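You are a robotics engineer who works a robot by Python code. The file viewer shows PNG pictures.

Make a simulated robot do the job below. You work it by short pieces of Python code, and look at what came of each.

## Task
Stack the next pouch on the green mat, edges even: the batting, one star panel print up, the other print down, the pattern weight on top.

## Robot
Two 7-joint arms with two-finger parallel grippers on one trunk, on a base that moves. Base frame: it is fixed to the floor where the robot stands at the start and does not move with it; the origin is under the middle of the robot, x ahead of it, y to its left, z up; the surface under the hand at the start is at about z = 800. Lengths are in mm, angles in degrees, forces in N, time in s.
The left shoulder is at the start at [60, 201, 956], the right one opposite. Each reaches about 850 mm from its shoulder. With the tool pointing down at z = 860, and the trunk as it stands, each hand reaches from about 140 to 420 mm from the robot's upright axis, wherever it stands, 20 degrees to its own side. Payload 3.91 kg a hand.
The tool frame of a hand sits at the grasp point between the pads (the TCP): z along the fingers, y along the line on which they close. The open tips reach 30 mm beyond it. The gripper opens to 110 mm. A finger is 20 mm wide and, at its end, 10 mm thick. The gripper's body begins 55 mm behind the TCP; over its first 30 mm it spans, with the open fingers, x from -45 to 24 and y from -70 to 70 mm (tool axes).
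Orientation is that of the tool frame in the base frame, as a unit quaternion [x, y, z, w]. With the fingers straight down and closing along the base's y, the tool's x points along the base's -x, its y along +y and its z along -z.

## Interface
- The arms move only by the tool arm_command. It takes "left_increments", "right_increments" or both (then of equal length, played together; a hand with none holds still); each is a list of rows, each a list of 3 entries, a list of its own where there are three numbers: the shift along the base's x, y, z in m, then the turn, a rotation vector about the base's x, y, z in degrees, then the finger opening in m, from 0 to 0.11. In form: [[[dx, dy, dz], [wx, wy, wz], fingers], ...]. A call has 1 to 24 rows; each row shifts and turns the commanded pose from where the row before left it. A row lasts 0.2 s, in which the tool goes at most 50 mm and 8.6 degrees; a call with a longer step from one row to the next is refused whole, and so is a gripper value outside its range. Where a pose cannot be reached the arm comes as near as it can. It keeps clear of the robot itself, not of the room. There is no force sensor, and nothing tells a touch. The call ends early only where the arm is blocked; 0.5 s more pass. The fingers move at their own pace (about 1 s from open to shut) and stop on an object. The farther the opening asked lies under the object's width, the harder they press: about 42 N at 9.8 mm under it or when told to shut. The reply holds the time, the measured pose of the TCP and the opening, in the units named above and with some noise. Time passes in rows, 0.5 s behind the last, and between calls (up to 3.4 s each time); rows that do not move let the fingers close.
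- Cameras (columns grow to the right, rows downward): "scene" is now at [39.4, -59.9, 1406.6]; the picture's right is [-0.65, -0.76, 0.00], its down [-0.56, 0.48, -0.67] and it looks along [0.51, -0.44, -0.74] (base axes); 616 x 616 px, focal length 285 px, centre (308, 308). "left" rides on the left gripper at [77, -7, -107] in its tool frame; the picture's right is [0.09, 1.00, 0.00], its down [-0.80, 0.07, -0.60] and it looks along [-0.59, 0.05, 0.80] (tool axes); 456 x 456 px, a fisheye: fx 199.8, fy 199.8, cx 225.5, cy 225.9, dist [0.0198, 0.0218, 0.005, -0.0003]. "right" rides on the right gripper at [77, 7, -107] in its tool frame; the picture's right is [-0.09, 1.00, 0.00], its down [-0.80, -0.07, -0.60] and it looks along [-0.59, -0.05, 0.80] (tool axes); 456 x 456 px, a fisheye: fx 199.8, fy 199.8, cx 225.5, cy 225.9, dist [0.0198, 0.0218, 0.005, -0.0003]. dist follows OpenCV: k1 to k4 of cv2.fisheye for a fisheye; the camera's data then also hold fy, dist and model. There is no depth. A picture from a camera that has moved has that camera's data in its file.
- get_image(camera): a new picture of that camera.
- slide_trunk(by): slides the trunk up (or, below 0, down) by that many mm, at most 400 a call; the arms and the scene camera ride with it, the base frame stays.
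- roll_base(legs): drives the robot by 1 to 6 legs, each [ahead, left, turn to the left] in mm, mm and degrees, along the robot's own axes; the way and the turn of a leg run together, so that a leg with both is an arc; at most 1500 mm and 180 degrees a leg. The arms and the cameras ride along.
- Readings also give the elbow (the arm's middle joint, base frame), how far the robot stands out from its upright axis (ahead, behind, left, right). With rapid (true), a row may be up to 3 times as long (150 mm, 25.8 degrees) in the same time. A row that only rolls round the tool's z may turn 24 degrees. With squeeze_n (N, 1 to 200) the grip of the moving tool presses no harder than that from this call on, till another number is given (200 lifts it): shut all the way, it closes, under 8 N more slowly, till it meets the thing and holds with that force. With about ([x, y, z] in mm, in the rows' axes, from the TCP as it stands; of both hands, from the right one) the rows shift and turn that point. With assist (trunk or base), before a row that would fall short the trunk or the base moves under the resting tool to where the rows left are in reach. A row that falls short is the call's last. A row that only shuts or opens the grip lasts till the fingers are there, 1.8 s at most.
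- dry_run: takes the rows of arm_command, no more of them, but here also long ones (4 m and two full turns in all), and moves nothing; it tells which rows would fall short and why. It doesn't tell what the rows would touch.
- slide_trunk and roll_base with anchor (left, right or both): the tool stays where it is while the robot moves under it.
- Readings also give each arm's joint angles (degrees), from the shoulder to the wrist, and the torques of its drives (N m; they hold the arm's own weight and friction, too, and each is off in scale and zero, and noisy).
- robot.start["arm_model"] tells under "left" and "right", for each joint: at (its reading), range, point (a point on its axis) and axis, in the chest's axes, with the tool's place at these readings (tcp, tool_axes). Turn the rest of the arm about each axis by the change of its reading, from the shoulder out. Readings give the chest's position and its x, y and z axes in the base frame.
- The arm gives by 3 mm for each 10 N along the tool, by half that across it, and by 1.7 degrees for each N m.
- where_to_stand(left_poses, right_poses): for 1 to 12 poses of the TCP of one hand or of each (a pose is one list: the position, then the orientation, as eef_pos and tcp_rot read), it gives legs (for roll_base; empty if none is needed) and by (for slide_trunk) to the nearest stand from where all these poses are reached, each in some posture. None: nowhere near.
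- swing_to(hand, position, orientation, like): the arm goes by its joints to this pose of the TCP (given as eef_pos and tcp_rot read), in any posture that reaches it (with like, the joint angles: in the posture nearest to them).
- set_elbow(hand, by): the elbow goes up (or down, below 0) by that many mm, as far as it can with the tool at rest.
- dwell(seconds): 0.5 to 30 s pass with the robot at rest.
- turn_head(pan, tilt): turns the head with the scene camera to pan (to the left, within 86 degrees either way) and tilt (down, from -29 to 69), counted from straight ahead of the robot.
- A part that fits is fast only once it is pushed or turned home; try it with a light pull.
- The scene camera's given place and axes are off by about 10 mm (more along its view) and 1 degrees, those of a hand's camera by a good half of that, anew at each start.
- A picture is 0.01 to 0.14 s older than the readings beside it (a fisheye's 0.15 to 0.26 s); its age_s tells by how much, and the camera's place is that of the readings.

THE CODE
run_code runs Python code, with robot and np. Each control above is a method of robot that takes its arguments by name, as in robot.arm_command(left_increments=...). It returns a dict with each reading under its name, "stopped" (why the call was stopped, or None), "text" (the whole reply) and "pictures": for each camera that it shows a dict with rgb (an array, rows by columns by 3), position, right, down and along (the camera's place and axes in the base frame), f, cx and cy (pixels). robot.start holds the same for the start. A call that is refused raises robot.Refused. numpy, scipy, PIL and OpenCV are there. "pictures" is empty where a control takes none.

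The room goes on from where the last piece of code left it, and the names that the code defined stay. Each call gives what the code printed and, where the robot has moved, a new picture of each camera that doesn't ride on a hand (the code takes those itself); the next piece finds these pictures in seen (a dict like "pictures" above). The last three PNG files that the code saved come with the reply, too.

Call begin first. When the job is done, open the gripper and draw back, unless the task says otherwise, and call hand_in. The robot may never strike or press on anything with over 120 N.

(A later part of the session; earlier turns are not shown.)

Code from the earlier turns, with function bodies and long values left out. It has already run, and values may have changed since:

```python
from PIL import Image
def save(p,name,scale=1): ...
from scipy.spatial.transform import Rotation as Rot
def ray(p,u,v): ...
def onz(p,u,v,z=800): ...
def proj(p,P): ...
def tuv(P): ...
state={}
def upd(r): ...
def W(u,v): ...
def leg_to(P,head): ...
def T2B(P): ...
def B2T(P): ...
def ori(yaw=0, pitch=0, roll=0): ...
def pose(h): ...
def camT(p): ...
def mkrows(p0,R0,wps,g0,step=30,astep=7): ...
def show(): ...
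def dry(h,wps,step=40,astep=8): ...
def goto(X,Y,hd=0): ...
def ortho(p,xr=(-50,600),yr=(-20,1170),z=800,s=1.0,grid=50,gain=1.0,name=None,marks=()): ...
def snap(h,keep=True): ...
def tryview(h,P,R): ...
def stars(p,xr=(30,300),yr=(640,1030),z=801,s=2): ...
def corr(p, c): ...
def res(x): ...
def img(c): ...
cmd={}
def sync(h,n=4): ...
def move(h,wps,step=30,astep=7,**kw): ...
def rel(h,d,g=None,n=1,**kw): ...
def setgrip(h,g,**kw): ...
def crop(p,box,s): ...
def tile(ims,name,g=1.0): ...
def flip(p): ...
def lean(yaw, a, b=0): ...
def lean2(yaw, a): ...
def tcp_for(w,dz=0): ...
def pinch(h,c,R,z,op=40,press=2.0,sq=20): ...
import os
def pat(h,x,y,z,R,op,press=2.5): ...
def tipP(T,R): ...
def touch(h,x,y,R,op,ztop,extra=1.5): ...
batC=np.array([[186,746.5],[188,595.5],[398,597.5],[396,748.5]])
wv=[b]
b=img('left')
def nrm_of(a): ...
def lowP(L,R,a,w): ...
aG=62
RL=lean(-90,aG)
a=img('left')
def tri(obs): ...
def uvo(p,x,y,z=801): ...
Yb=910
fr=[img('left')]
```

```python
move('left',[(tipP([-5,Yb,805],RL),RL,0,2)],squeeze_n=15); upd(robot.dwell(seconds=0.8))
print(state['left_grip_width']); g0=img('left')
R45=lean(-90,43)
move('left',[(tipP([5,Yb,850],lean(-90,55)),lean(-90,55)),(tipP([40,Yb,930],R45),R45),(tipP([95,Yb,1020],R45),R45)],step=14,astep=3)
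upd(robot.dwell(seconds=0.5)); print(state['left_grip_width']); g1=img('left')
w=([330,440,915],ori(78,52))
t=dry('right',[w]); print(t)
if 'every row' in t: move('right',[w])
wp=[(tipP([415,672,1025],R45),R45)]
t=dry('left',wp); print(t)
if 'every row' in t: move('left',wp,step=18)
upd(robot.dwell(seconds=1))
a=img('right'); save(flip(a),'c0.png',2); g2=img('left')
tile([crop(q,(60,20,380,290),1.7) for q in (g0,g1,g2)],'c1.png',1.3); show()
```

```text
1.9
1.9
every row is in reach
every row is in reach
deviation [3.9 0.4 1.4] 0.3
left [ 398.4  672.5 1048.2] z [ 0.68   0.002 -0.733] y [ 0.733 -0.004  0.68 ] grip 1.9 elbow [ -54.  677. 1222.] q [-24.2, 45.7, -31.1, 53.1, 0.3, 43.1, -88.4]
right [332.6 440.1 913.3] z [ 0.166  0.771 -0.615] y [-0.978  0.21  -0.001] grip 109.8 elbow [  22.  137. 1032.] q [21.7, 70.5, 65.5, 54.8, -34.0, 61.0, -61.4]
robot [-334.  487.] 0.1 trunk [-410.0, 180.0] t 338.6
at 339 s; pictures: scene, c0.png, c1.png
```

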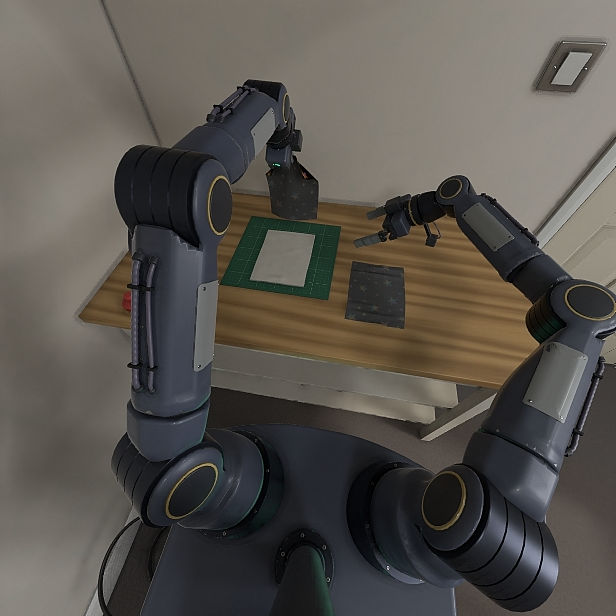

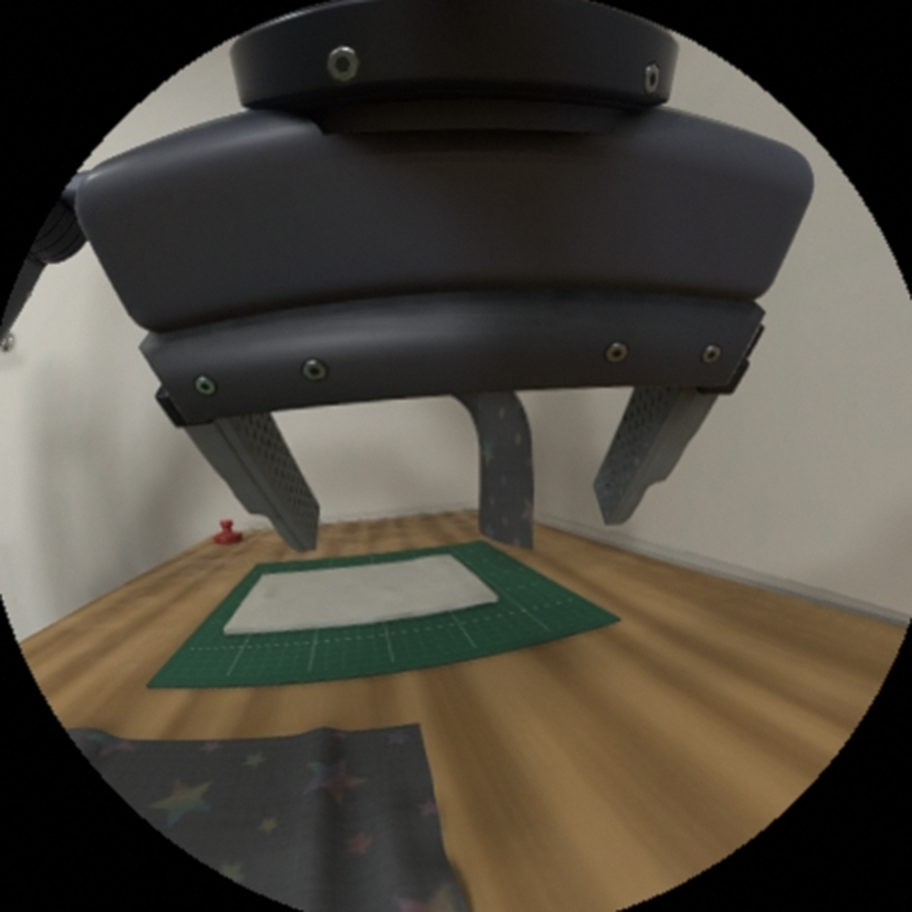

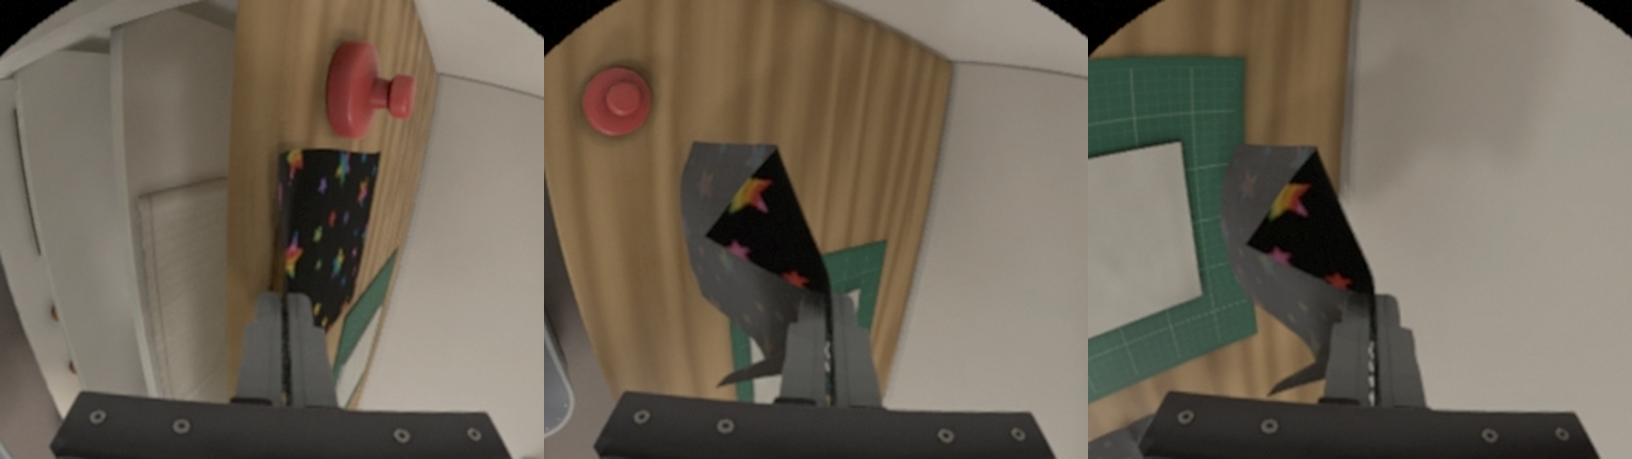

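```python
def onY(p,u,v,Y):
    d=ray(p,u,v); t=(Y-p['position'][1])/d[1]; return p['position']+t*d
def unflip(u2,v2,s=2): return (455.5-u2/s,455.5-v2/s)
print(onY(a,*unflip(533,549),600),onY(a,*unflip(479,533),745))
print('batting far corners',onz(a,*unflip(498,598),807),onz(a,*unflip(450,555),807))
sc=img('scene')
tile([crop(sc,(230,140,350,300),6)],'c1.png',1.4)
print(onY(sc,317,219,600),onY(sc,272,216,745), onz(sc,315,235,807))
```

```text
[430.92303713 600.         842.64544748] [431.673808   745.         831.09192169]
batting far corners [399.08861813 600.65469415 807.        ] [398.628672   757.23890394 807.        ]
[419.93459206 600.         855.74575368] [434.5569403  745.         836.47997651] [404.39739364 602.61114275 807.        ]
at 339 s; pictures: c1.png
```

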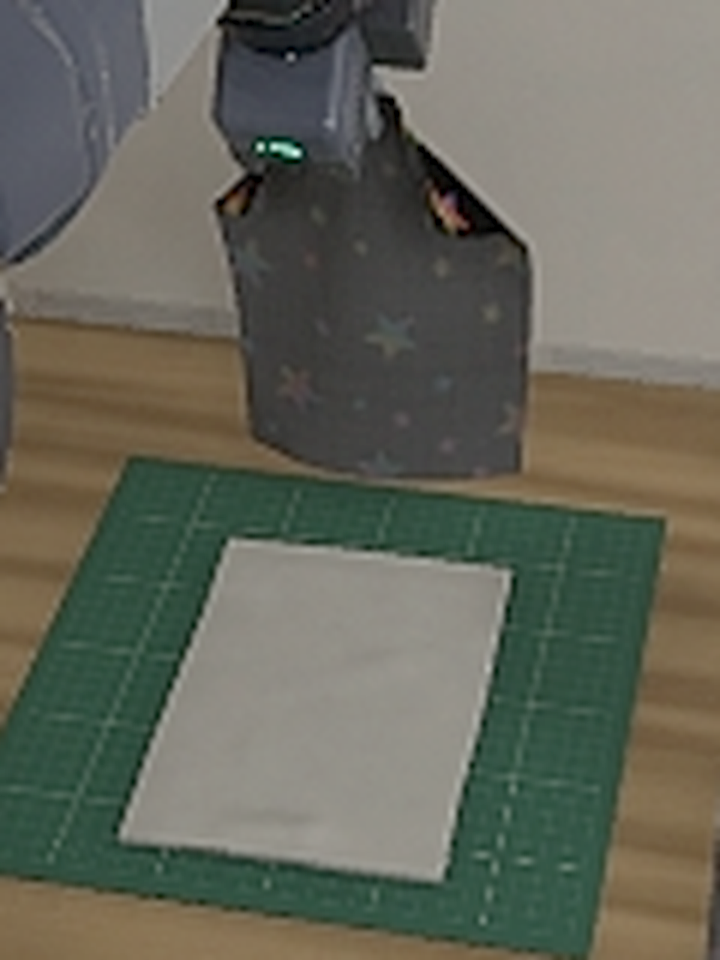

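```python
YS=672
fr=[]
def T_(x,z,R=None,y=None): 
    R=R or R45
    return (tipP([x,YS if y is None else y,z],R),R)
move('left',[T_(420,1000),T_(408,990),T_(382,981)],step=7); fr.append(img('right'))
move('left',[T_(337,960)],step=8); fr.append(img('right'))
move('left',[T_(298,928)],step=8); fr.append(img('right'))
tile([crop(flip(q),(130,190,310,330),3) for q in fr],'c0.png',1.3)
save(img('left'),'c1.png',2)
```

```text
at 346 s; pictures: scene, c0.png, c1.png
```

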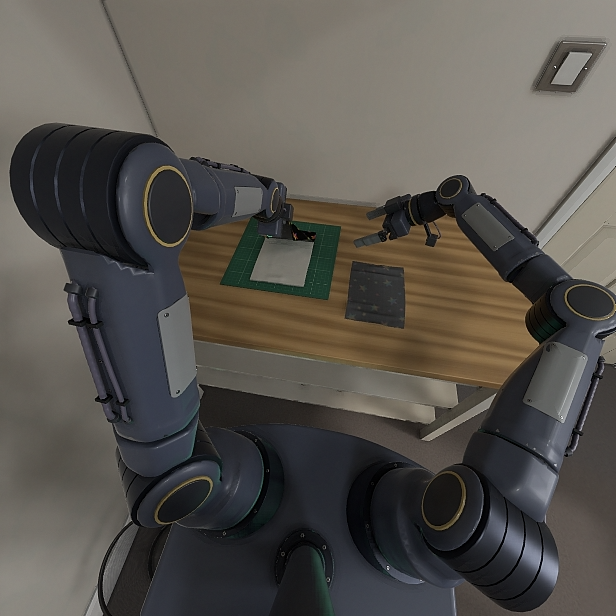

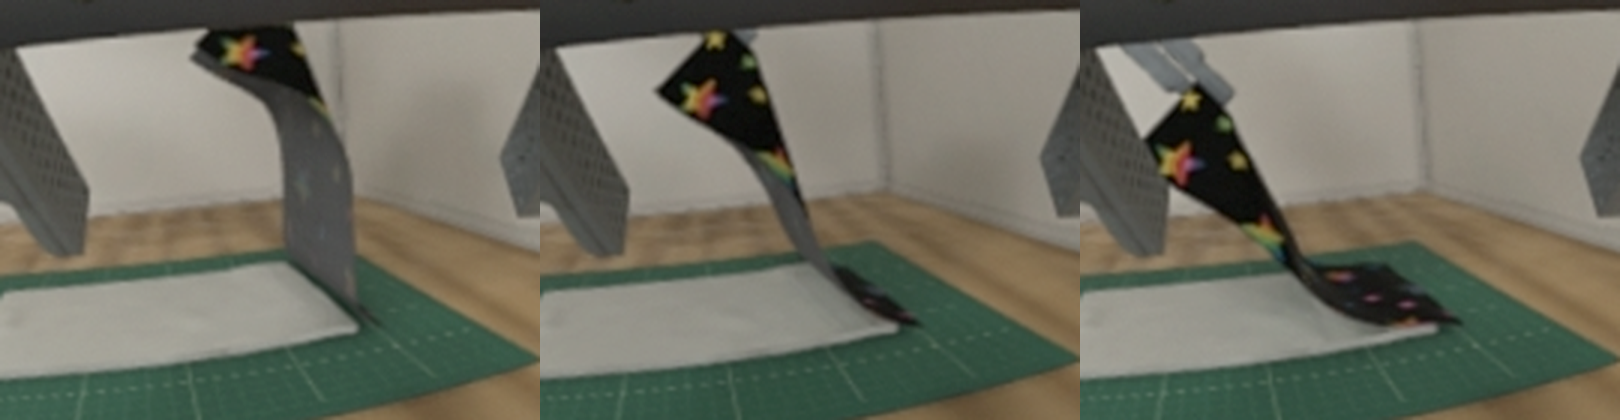

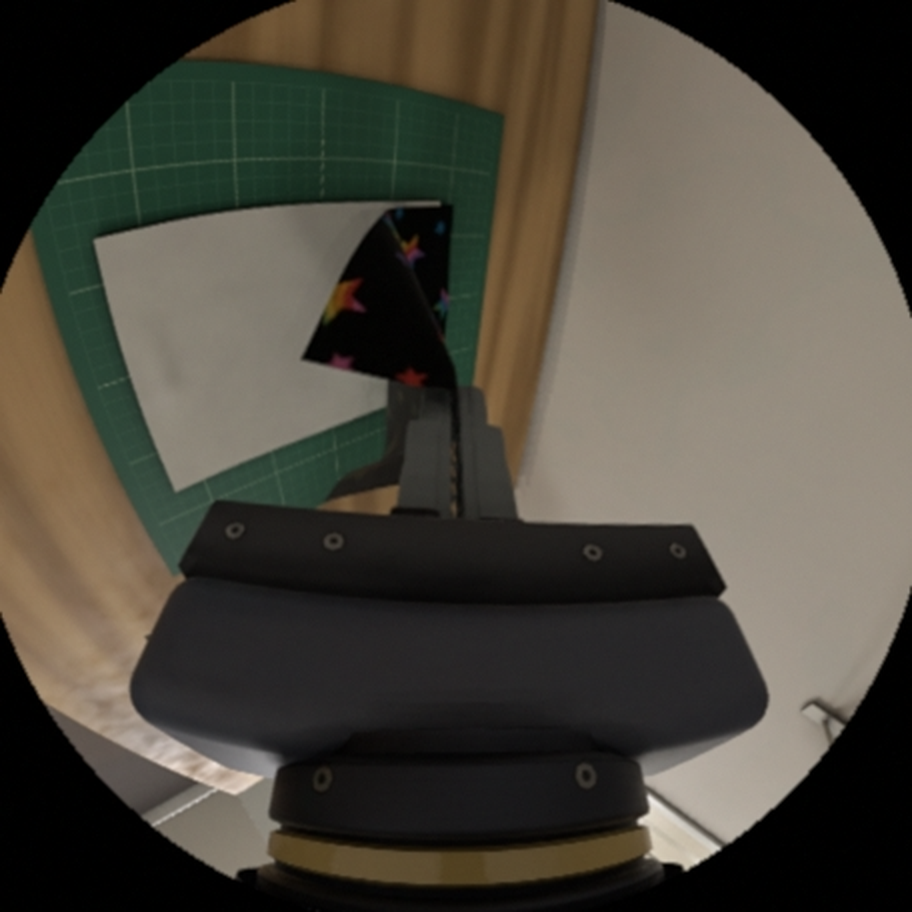

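```python
w=([270,450,905],ori(80,48))
t=dry('right',[w]); print(t)
if 'every row' in t: move('right',[w])
fr=[];gl=[]
move('left',[T_(272,895)],step=7); fr.append(img('right')); gl.append(img('left'))
move('left',[T_(256,872)],step=6); fr.append(img('right')); gl.append(img('left'))
tile([crop(flip(q),(130,190,340,330),3.5) for q in fr],'c0.png',1.3)
tile([crop(q,(40,40,340,290),2.5) for q in gl],'c1.png',1.3)
```

```text
every row is in reach
at 350 s; pictures: scene, c0.png, c1.png
```

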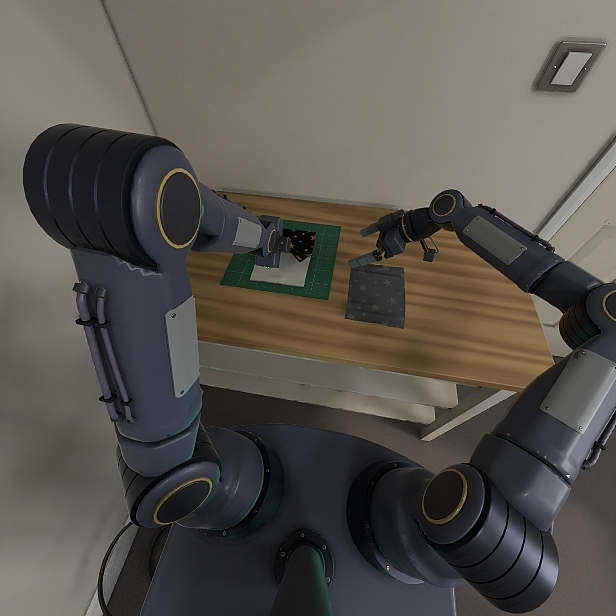

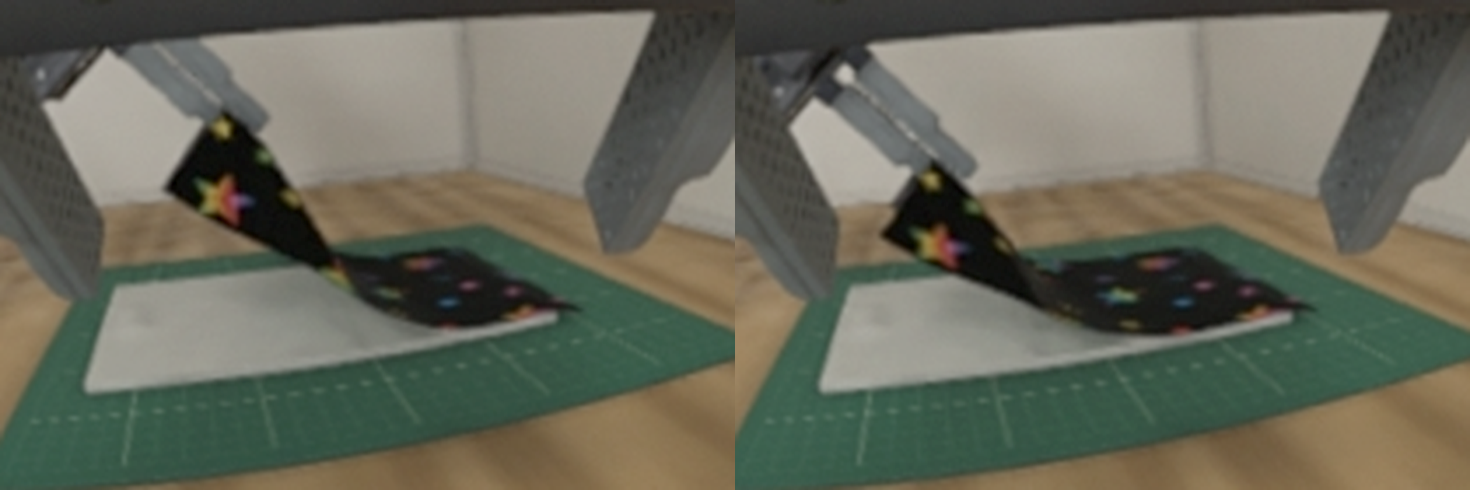

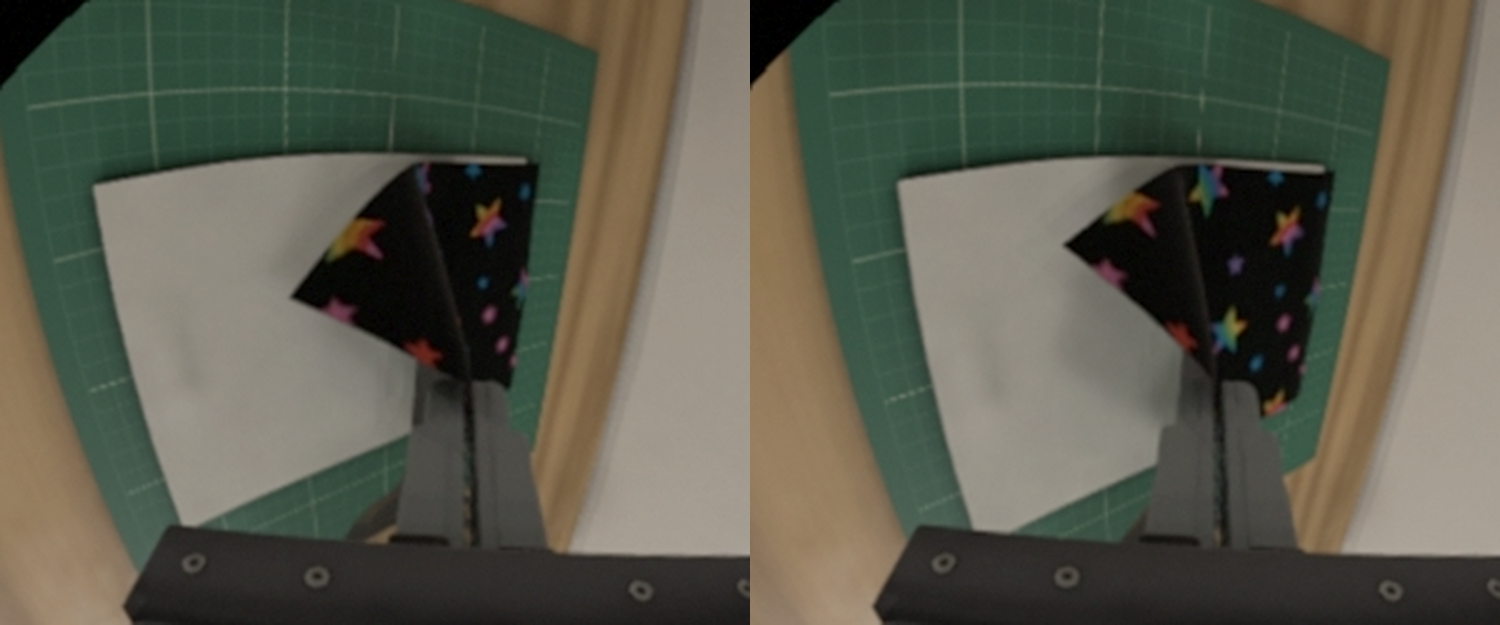

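```python
YS=674
fr=[];gl=[]
move('left',[T_(241,850)],step=6); fr.append(img('right')); gl.append(img('left'))
move('left',[T_(229,832)],step=5); fr.append(img('right')); gl.append(img('left'))
tile([crop(flip(q),(130,190,340,330),3.5) for q in fr],'c0.png',1.3)
tile([crop(q,(40,40,340,290),2.5) for q in gl],'c1.png',1.3)
def oimg(p,z=808,s=2.8,xr=(160,430),yr=(570,780),g=1.3,marks=None):
    ortho(p,xr,yr,z,s,grid=20,name='_t.png',gain=g,marks=[batC] if marks is None else marks)
    im=Image.open('_t.png').copy(); os.remove('_t.png'); return im
tile([oimg(gl[-1]),oimg(fr[-1])],'o1.png')
```

```text
deviation [ 4.1 -0.8  2.2] 0.4
at 353 s; pictures: scene, c0.png, c1.png, o1.png
```

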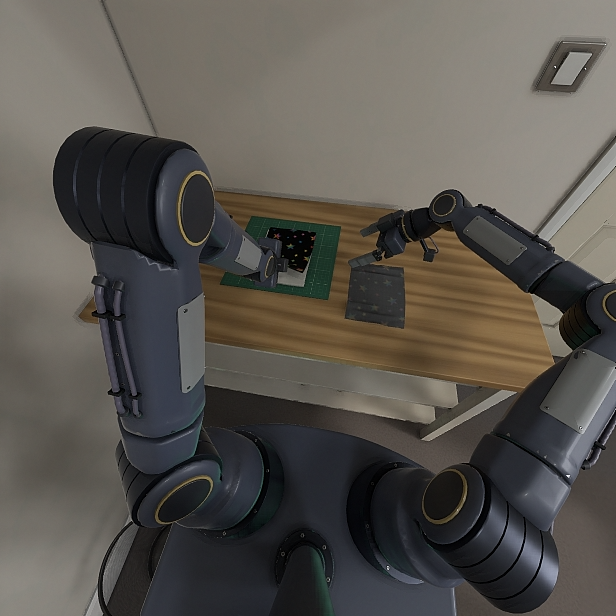

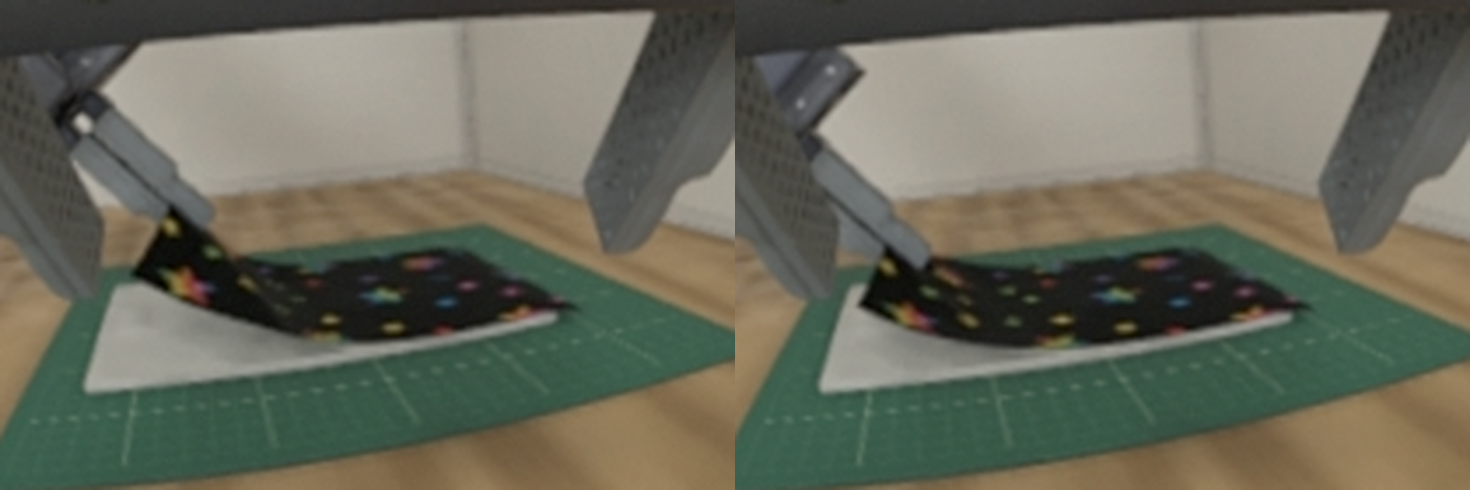

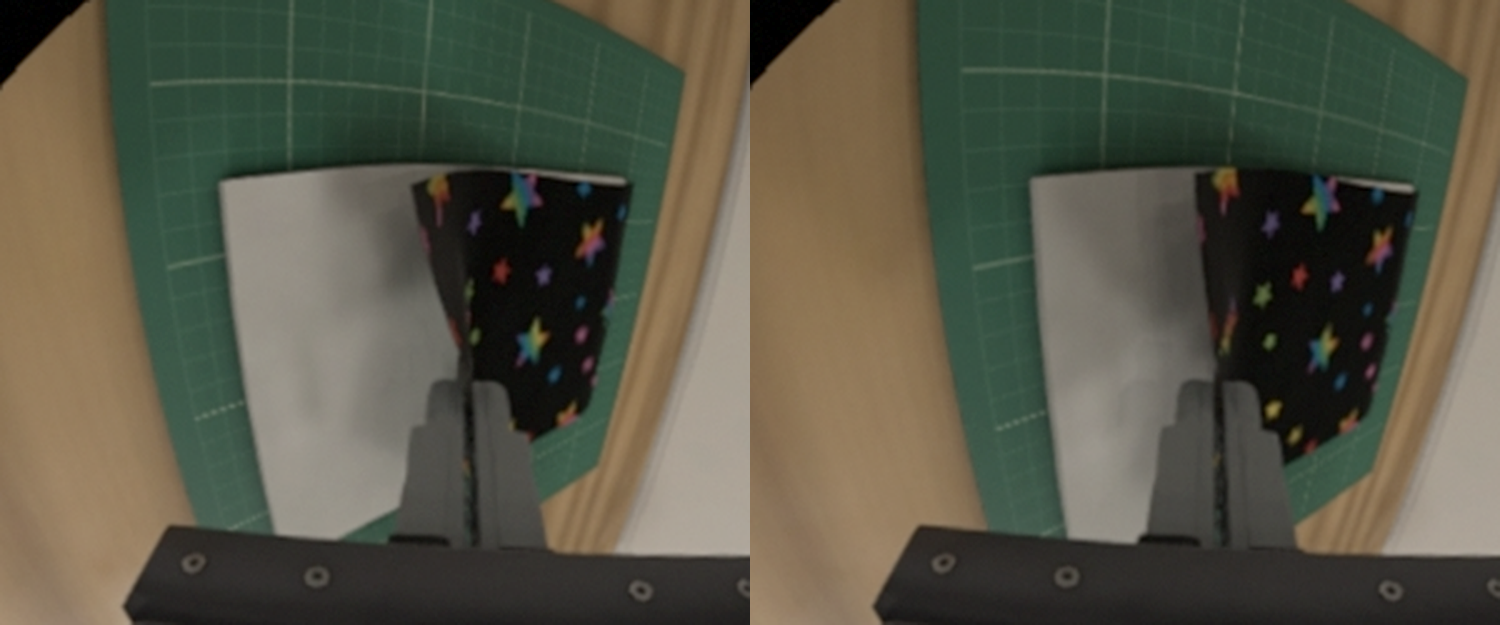

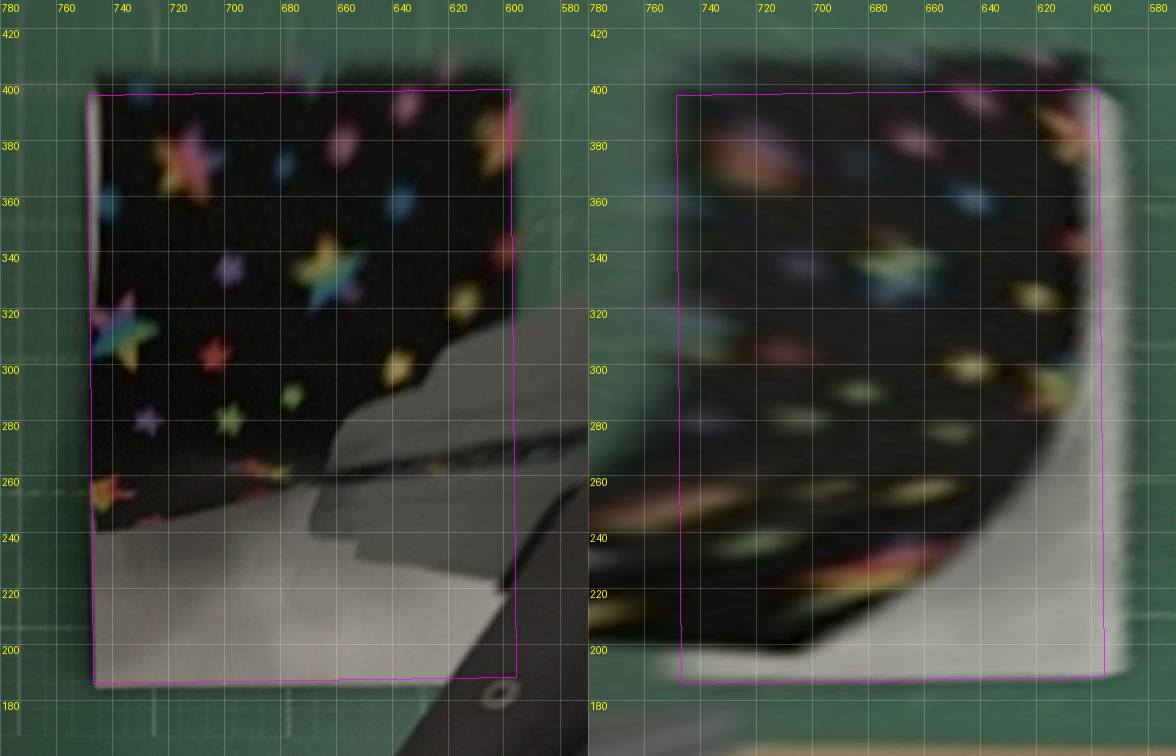

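```python
tmplB=np.array([s[0][:2] for s in stars(wv[1],(10,200),(820,1000),801.5)])
tmplB_c=np.array([182.7-104.5,909.5])   # centre of the panel in that picture (far edge minus half length)
print(len(tmplB))
def fit_stars(p,z,tm,tc,guess,xmin=250):
    S_=stars(p,(170,430),(580,770),z)
    pts=np.array([s[0][:2] for s in S_ if s[0][0]>xmin])
    q=tm-tc; best=None
    for dx in np.arange(-20,21,2):
        for dy in np.arange(-10,11,2):
            D=np.linalg.norm(pts[:,None]-(q+guess+[dx,dy])[None],axis=-1).min(1); sc=np.maximum(0,6-D).sum()
            if best is None or sc>best[0]: best=(sc,np.array(guess)+[dx,dy])
    c=best[1]; th=0
    for it in range(3):
        Rm=np.array([[np.cos(th),-np.sin(th)],[np.sin(th),np.cos(th)]])
        D=np.linalg.norm(pts[:,None]-(q@Rm.T+c)[None],axis=-1); j=D.argmin(1); ok=D.min(1)<5
        A=q[j[ok]]; B=pts[ok]; a0=A-A.mean(0); b0=B-B.mean(0)
        th=np.arctan2((a0[:,0]*b0[:,1]-a0[:,1]*b0[:,0]).sum(),(a0*b0).sum())
        Rm=np.array([[np.cos(th),-np.sin(th)],[np.sin(th),np.cos(th)]])
        c=B.mean(0)-Rm@A.mean(0)
    rms=np.sqrt(((A@Rm.T+c-B)**2).sum(1).mean())
    return c.round(1),round(np.degrees(th),2),int(ok.sum()),round(rms,2)
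move('left',[T_(219,822)],step=3)
upd(robot.dwell(seconds=0.5))
gl=img('left'); fr=img('right')
for z in (807,808,809,810): print(z,fit_stars(gl,z,tmplB,tmplB_c,[297,672]))
tile([oimg(gl),oimg(fr)],'o1.png')
tile([crop(flip(fr),(130,190,340,330),5)],'c0.png',1.3)
print(pose('left')[0].round(1),cmd['left'][0].round(1))
```

```text
15
807 (array([307.8, 669.4]), np.float64(-0.74), 12, np.float64(1.59))
808 (array([305.9, 670.1]), np.float64(-0.74), 12, np.float64(1.14))
809 (array([304. , 670.8]), np.float64(-0.73), 12, np.float64(0.71))
810 (array([302.2, 671.5]), np.float64(-0.74), 12, np.float64(0.36))
[201.6 674.5 845. ] [198.5 674.  843.9]
at 355 s; pictures: scene, o1.png, c0.png
```

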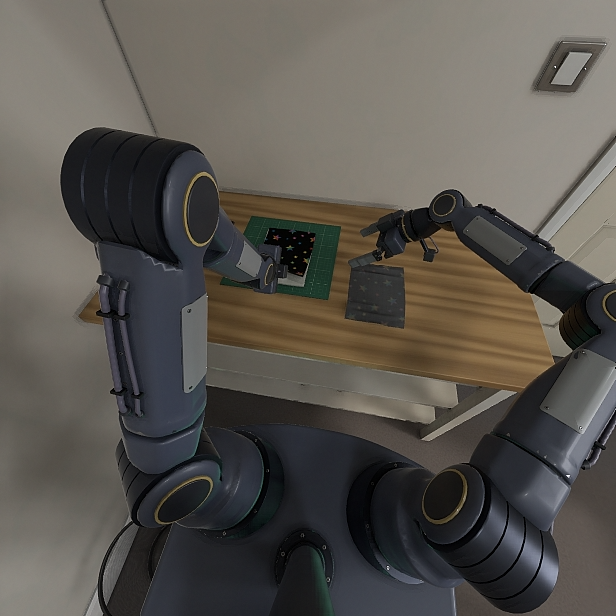

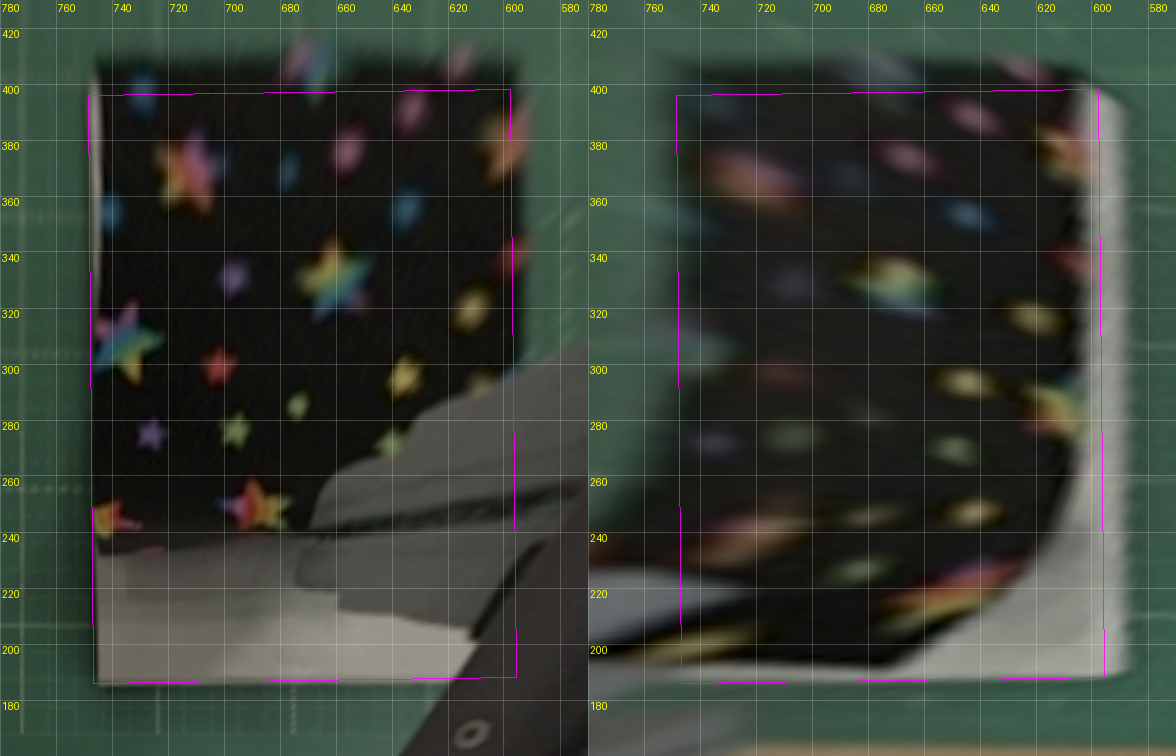

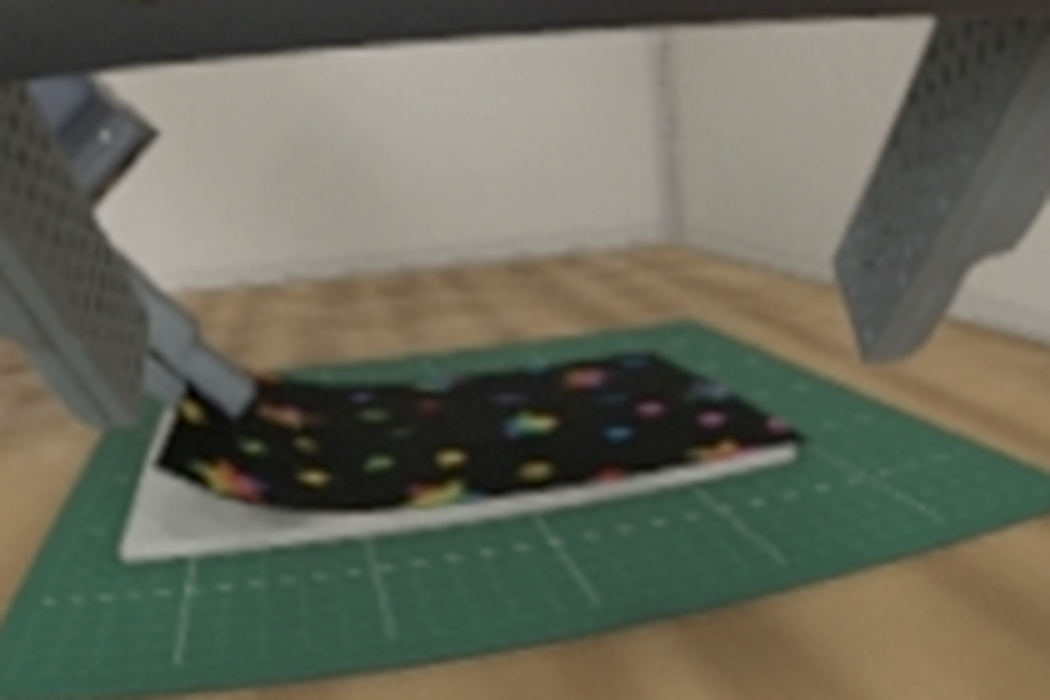

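```python
def yawed(R,a): return Rot.from_euler('z',a,degrees=True)*R
Rr=yawed(R45,1.5)
move('left',[T_(211,820,Rr,672.5)],step=2)
upd(robot.dwell(seconds=0.5))
gl=img('left'); fr=img('right')
for z in (809,810,811): print(z,fit_stars(gl,z,tmplB,tmplB_c,[293,672],240))
tile([oimg(gl,809.5),oimg(fr,809.5)],'o1.png')
tile([crop(flip(fr),(130,190,340,330),5)],'c0.png',1.3)
print(pose('left')[0].round(1),cmd['left'][0].round(1))
```

```text
809 (array([297. , 670.4]), np.float64(0.13), 11, np.float64(0.58))
810 (array([295.1, 671.2]), np.float64(0.13), 11, np.float64(0.33))
811 (array([293.3, 671.9]), np.float64(0.13), 11, np.float64(0.49))
[193.2 671.7 843.5] [190.5 672.  841.9]
at 357 s; pictures: scene, o1.png, c0.png
```

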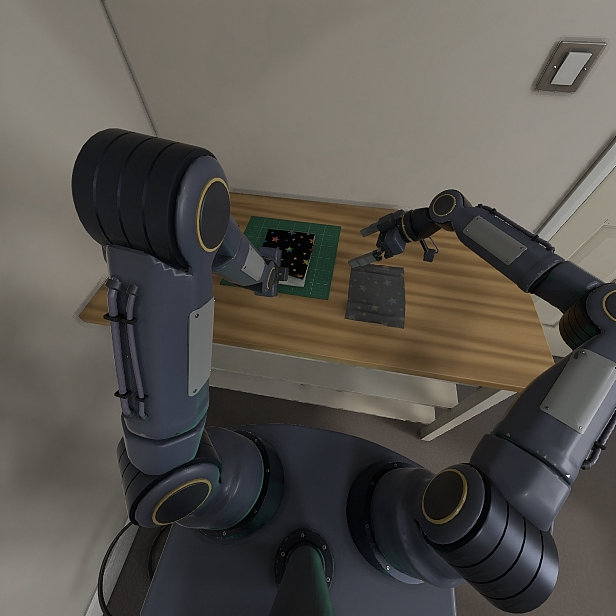

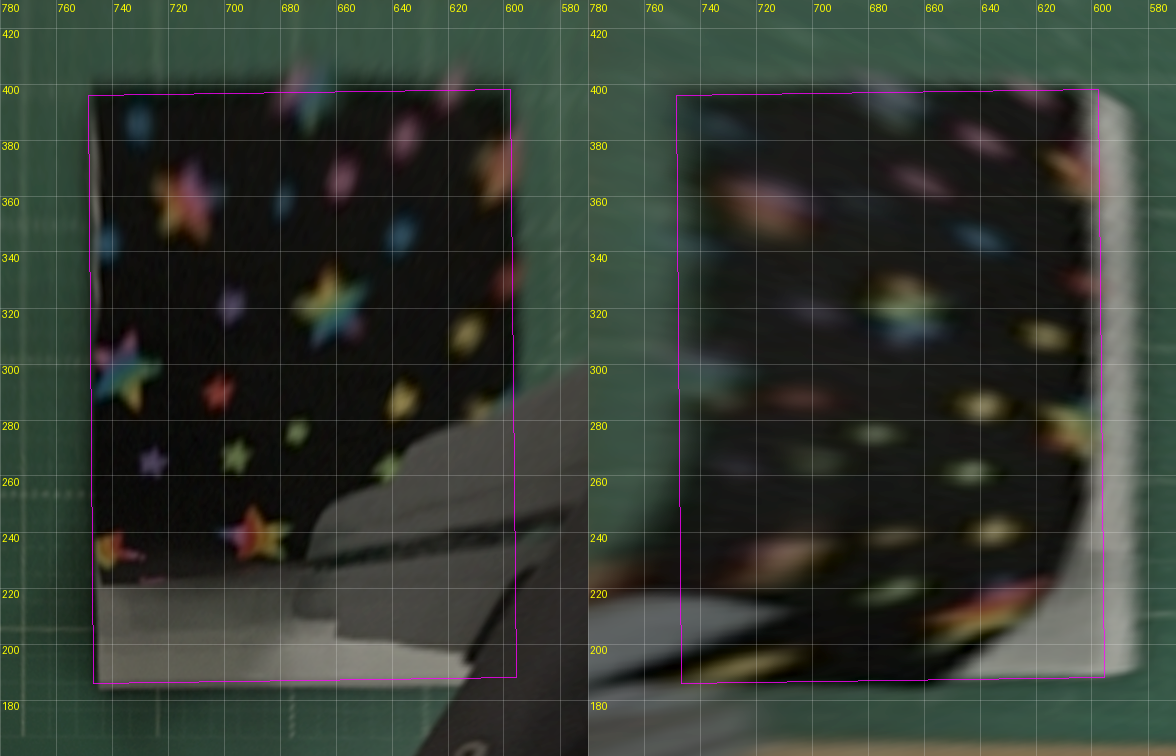

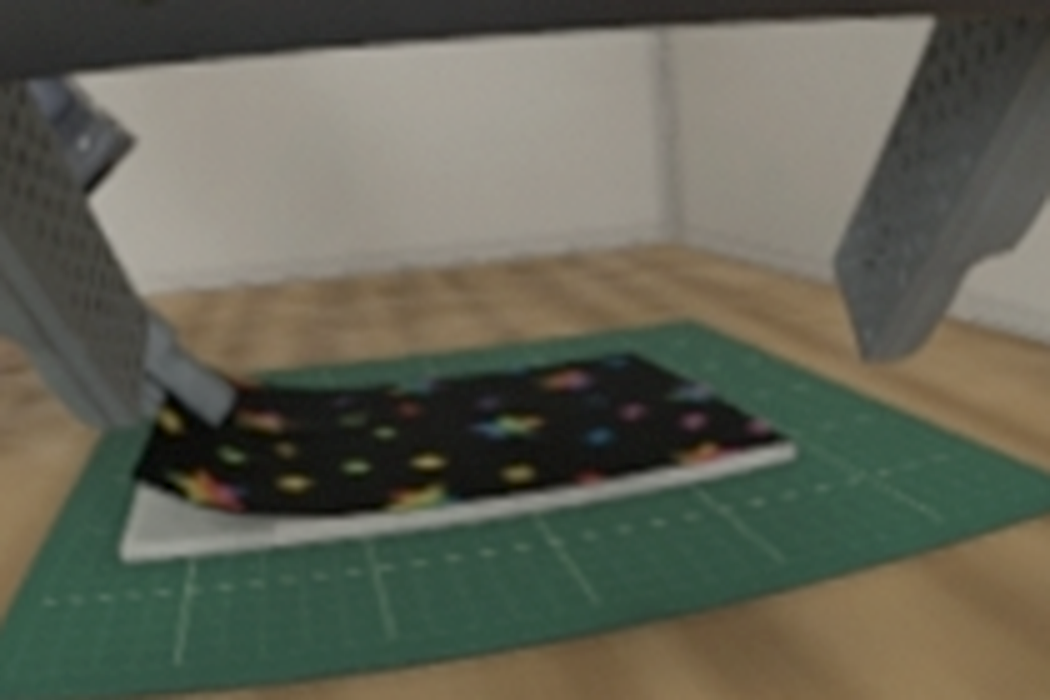

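```python
T=np.array([209.3,672.5,819.5])
move('left',[(tipP(T,Rr),Rr,None,2)])
n43=nrm_of(43)
fr=[img('right')]
move('left',[(tipP(T+n43*5,Rr),Rr,13,3)]); fr.append(img('right'))
move('left',[(tipP(T+n43*5+[-18,0,0],Rr),Rr,13)],step=5); fr.append(img('right'))
move('left',[(tipP(T+n43*5+[-45,0,2],Rr),Rr,13)],step=6); fr.append(img('right'))
tile([crop(flip(q),(130,220,310,320),2.2) for q in fr],'c0.png',1.3)
move('left',[(tipP(T+[-55,0,80],Rr),Rr,30)])
move('left',[([230,690,950],lean(-45,15),110),([300,680,950],ori(0,10),110)])
upd(robot.dwell(seconds=0.5))
b=img('left'); a=img('right')
oimg(b,809,4).save('o1.png'); tile([crop(flip(a),(130,220,340,330),5)],'c1.png',1.3)
```

```text
at 367 s; pictures: scene, c0.png, o1.png, c1.png
```

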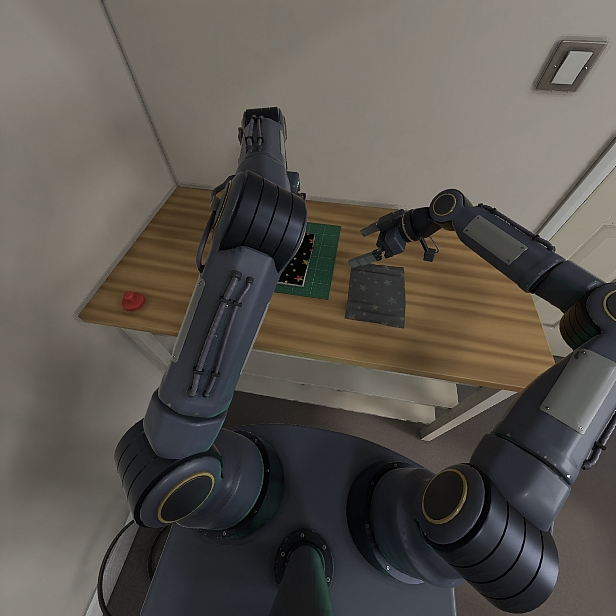

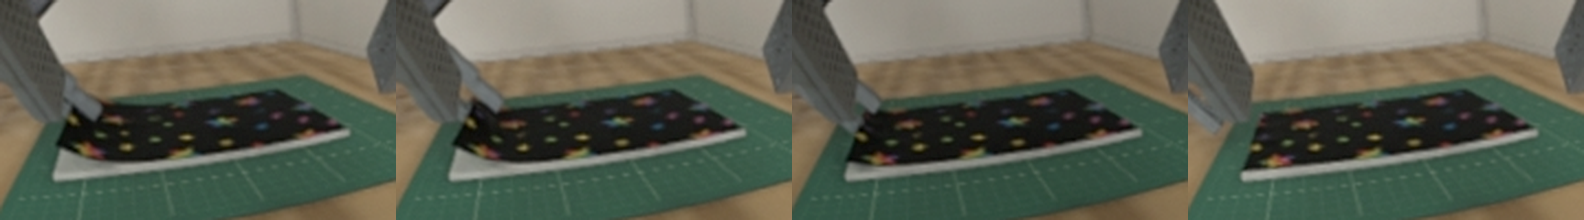

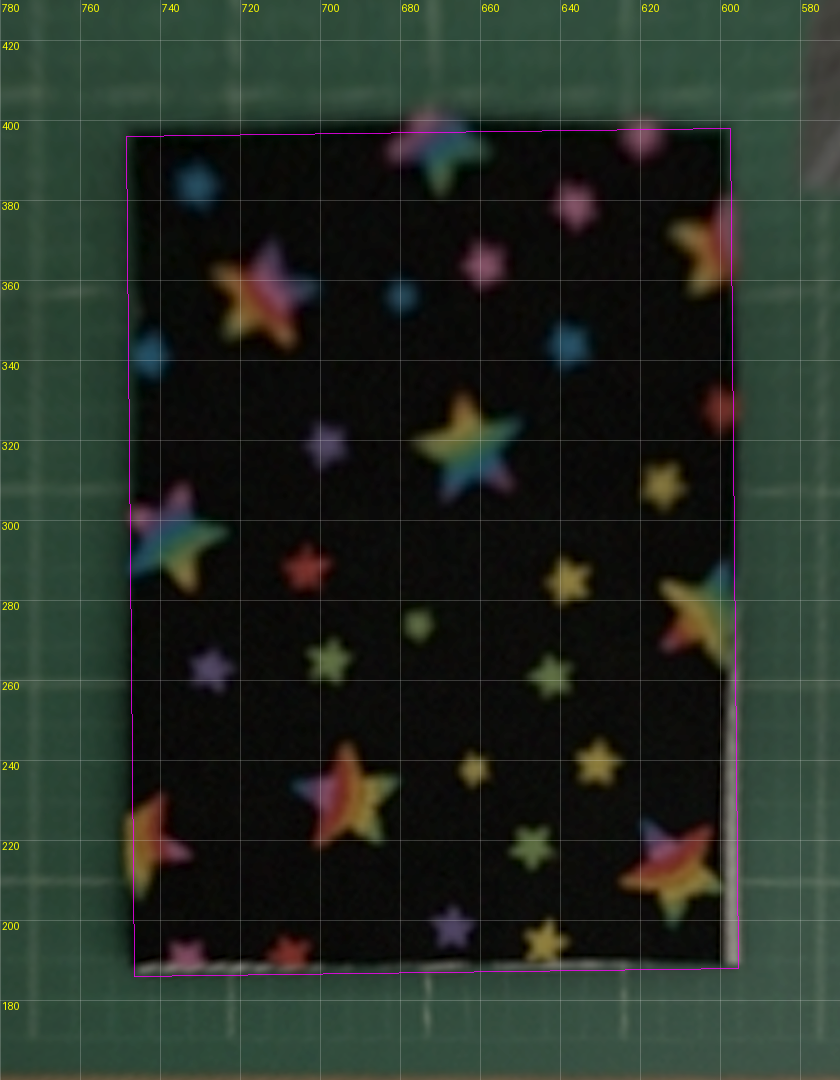

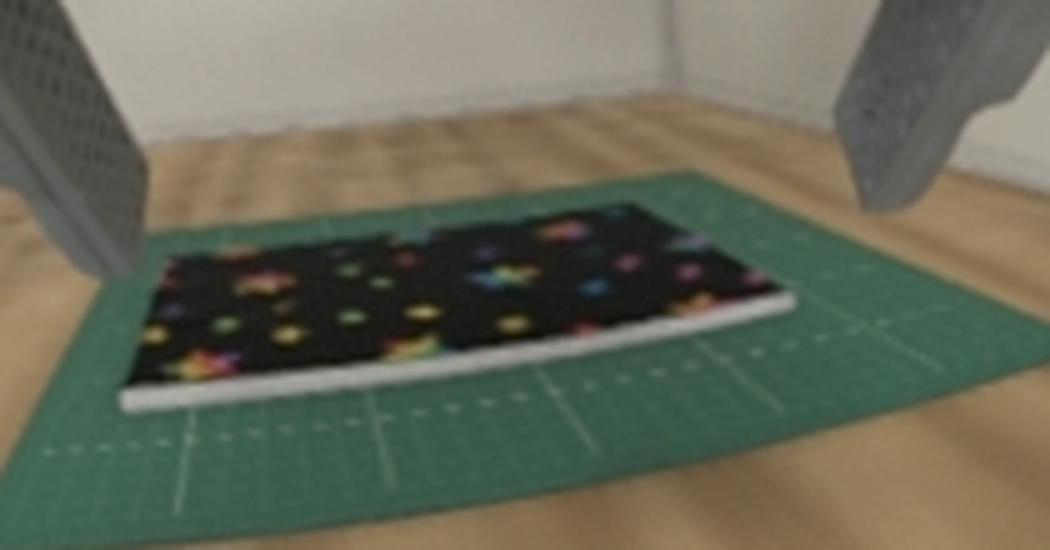

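```python
print(fit_stars(b,809.5,tmplB,tmplB_c,[293,672],180))
topB=b
move('left',[([200,800,1000],lean(-45,15),110)])
move('right',[([230,420,930],ori(40,20)),([215,402,920],ori(0),110)])
upd(robot.dwell(seconds=0.5))
pA=img('right'); ortho(pA,(80,340),(300,500),801.5,3,grid=20,name='o1.png',gain=1.3)
touch('right',128,401,ori(0),90,801,2)
move('right',[([40,401,829],None)],step=8)
rel('right',[0,0,20],n=2)
move('right',[([130,402,920],ori(0),110)])
upd(robot.dwell(seconds=0.5))
pA2=img('right'); ortho(pA2,(-20,240),(300,500),801.5,3,grid=20,name='o2.png',gain=1.3)
tile([Image.open('o1.png').copy(),Image.open('o2.png').copy()],'c0.png'); os.remove('o1.png'); os.remove('o2.png')
```

```text
(array([293.8, 672.1]), np.float64(-0.15), 15, np.float64(0.21))
touch [130.1 401.8 831.7] [128. 401. 829.] [-6.12, -12.77, 3.4, -3.13]
at 381 s; pictures: scene, c0.png
```

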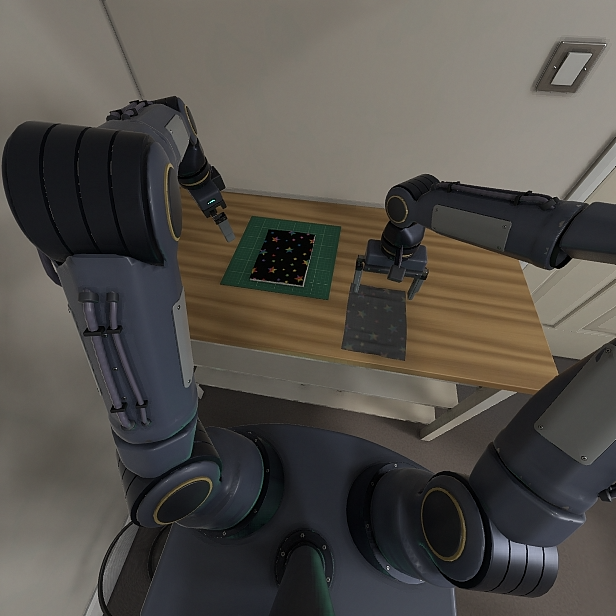

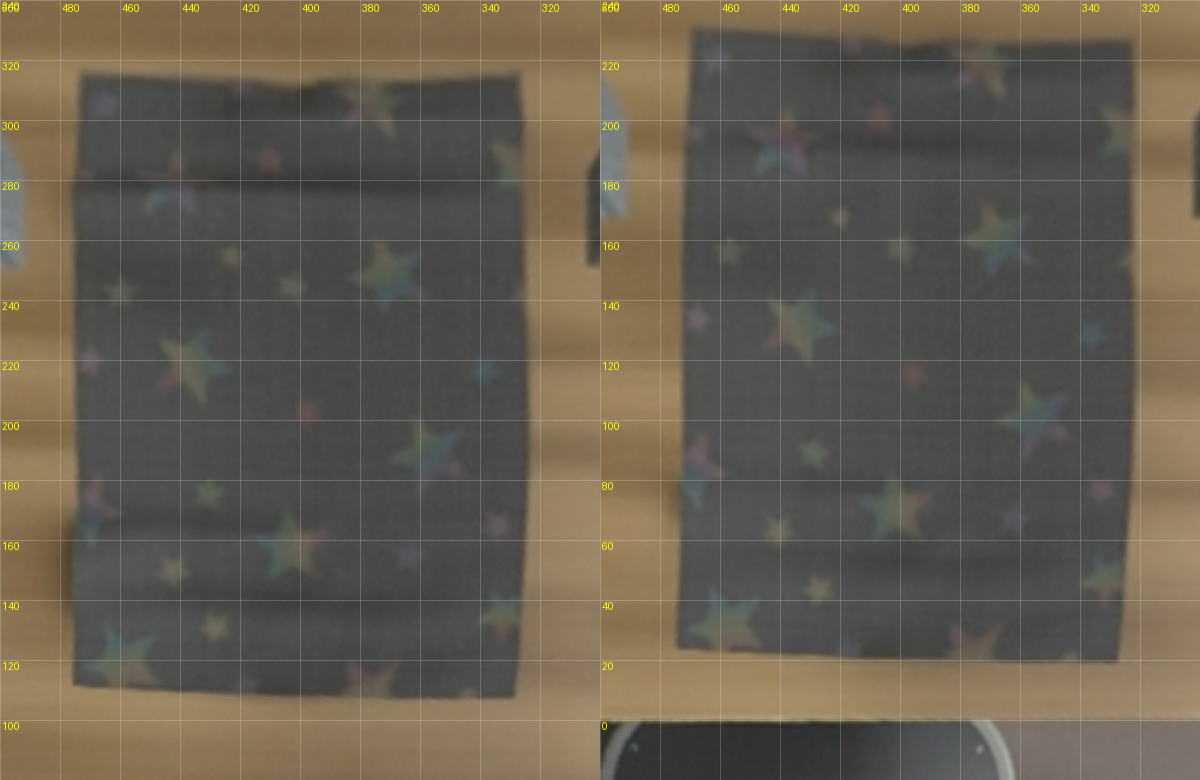

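```python
pat('right',205,398,801,ori(0),20,2)
pat('right',205,398,801,ori(0),100,2)
touch('right',72,400,ori(-1.4),100,801,2)
move('right',[([26,401,829],ori(0))],step=8)
rel('right',[0,0,20],n=2)
move('right',[([90,402,920],ori(0),110)])
upd(robot.dwell(seconds=0.5))
pA3=img('right'); ortho(pA3,(-50,210),(300,500),801.5,3,grid=20,name='o1.png',gain=1.3)
wp=[([200,260,950],ori(50,20))]
t=dry('right',wp); print(t)
if 'every row' in t: move('right',wp)
Ya=401
for a_ in (43,50,58):
    R=lean(-90,a_)
    print(a_,dry('left',[([60,Ya,950],R),(lowP([-45,Ya,790],R,a_,70),R),(lowP([-40,Ya,774],R,a_,70),R),(lowP([-7,Ya,774],R,a_,70),R),(lowP([-5,Ya,803],R,a_,0),R),(tipP([90,Ya,1030],R),R),(tipP([400,672,1020],R45),R45)]))
```

```text
deviation [3.8 0.1 1.6] 0.4
touch [ 74.4 400.8 831.8] [ 72. 400. 829.] [-4.56, -12.15, 4.29, -3.44]
deviation [2.8 3.1 0.4] 0.2
every row is in reach
43 every row is in reach
50 every row is in reach
58 every row is in reach
at 398 s; pictures: scene, o1.png
```

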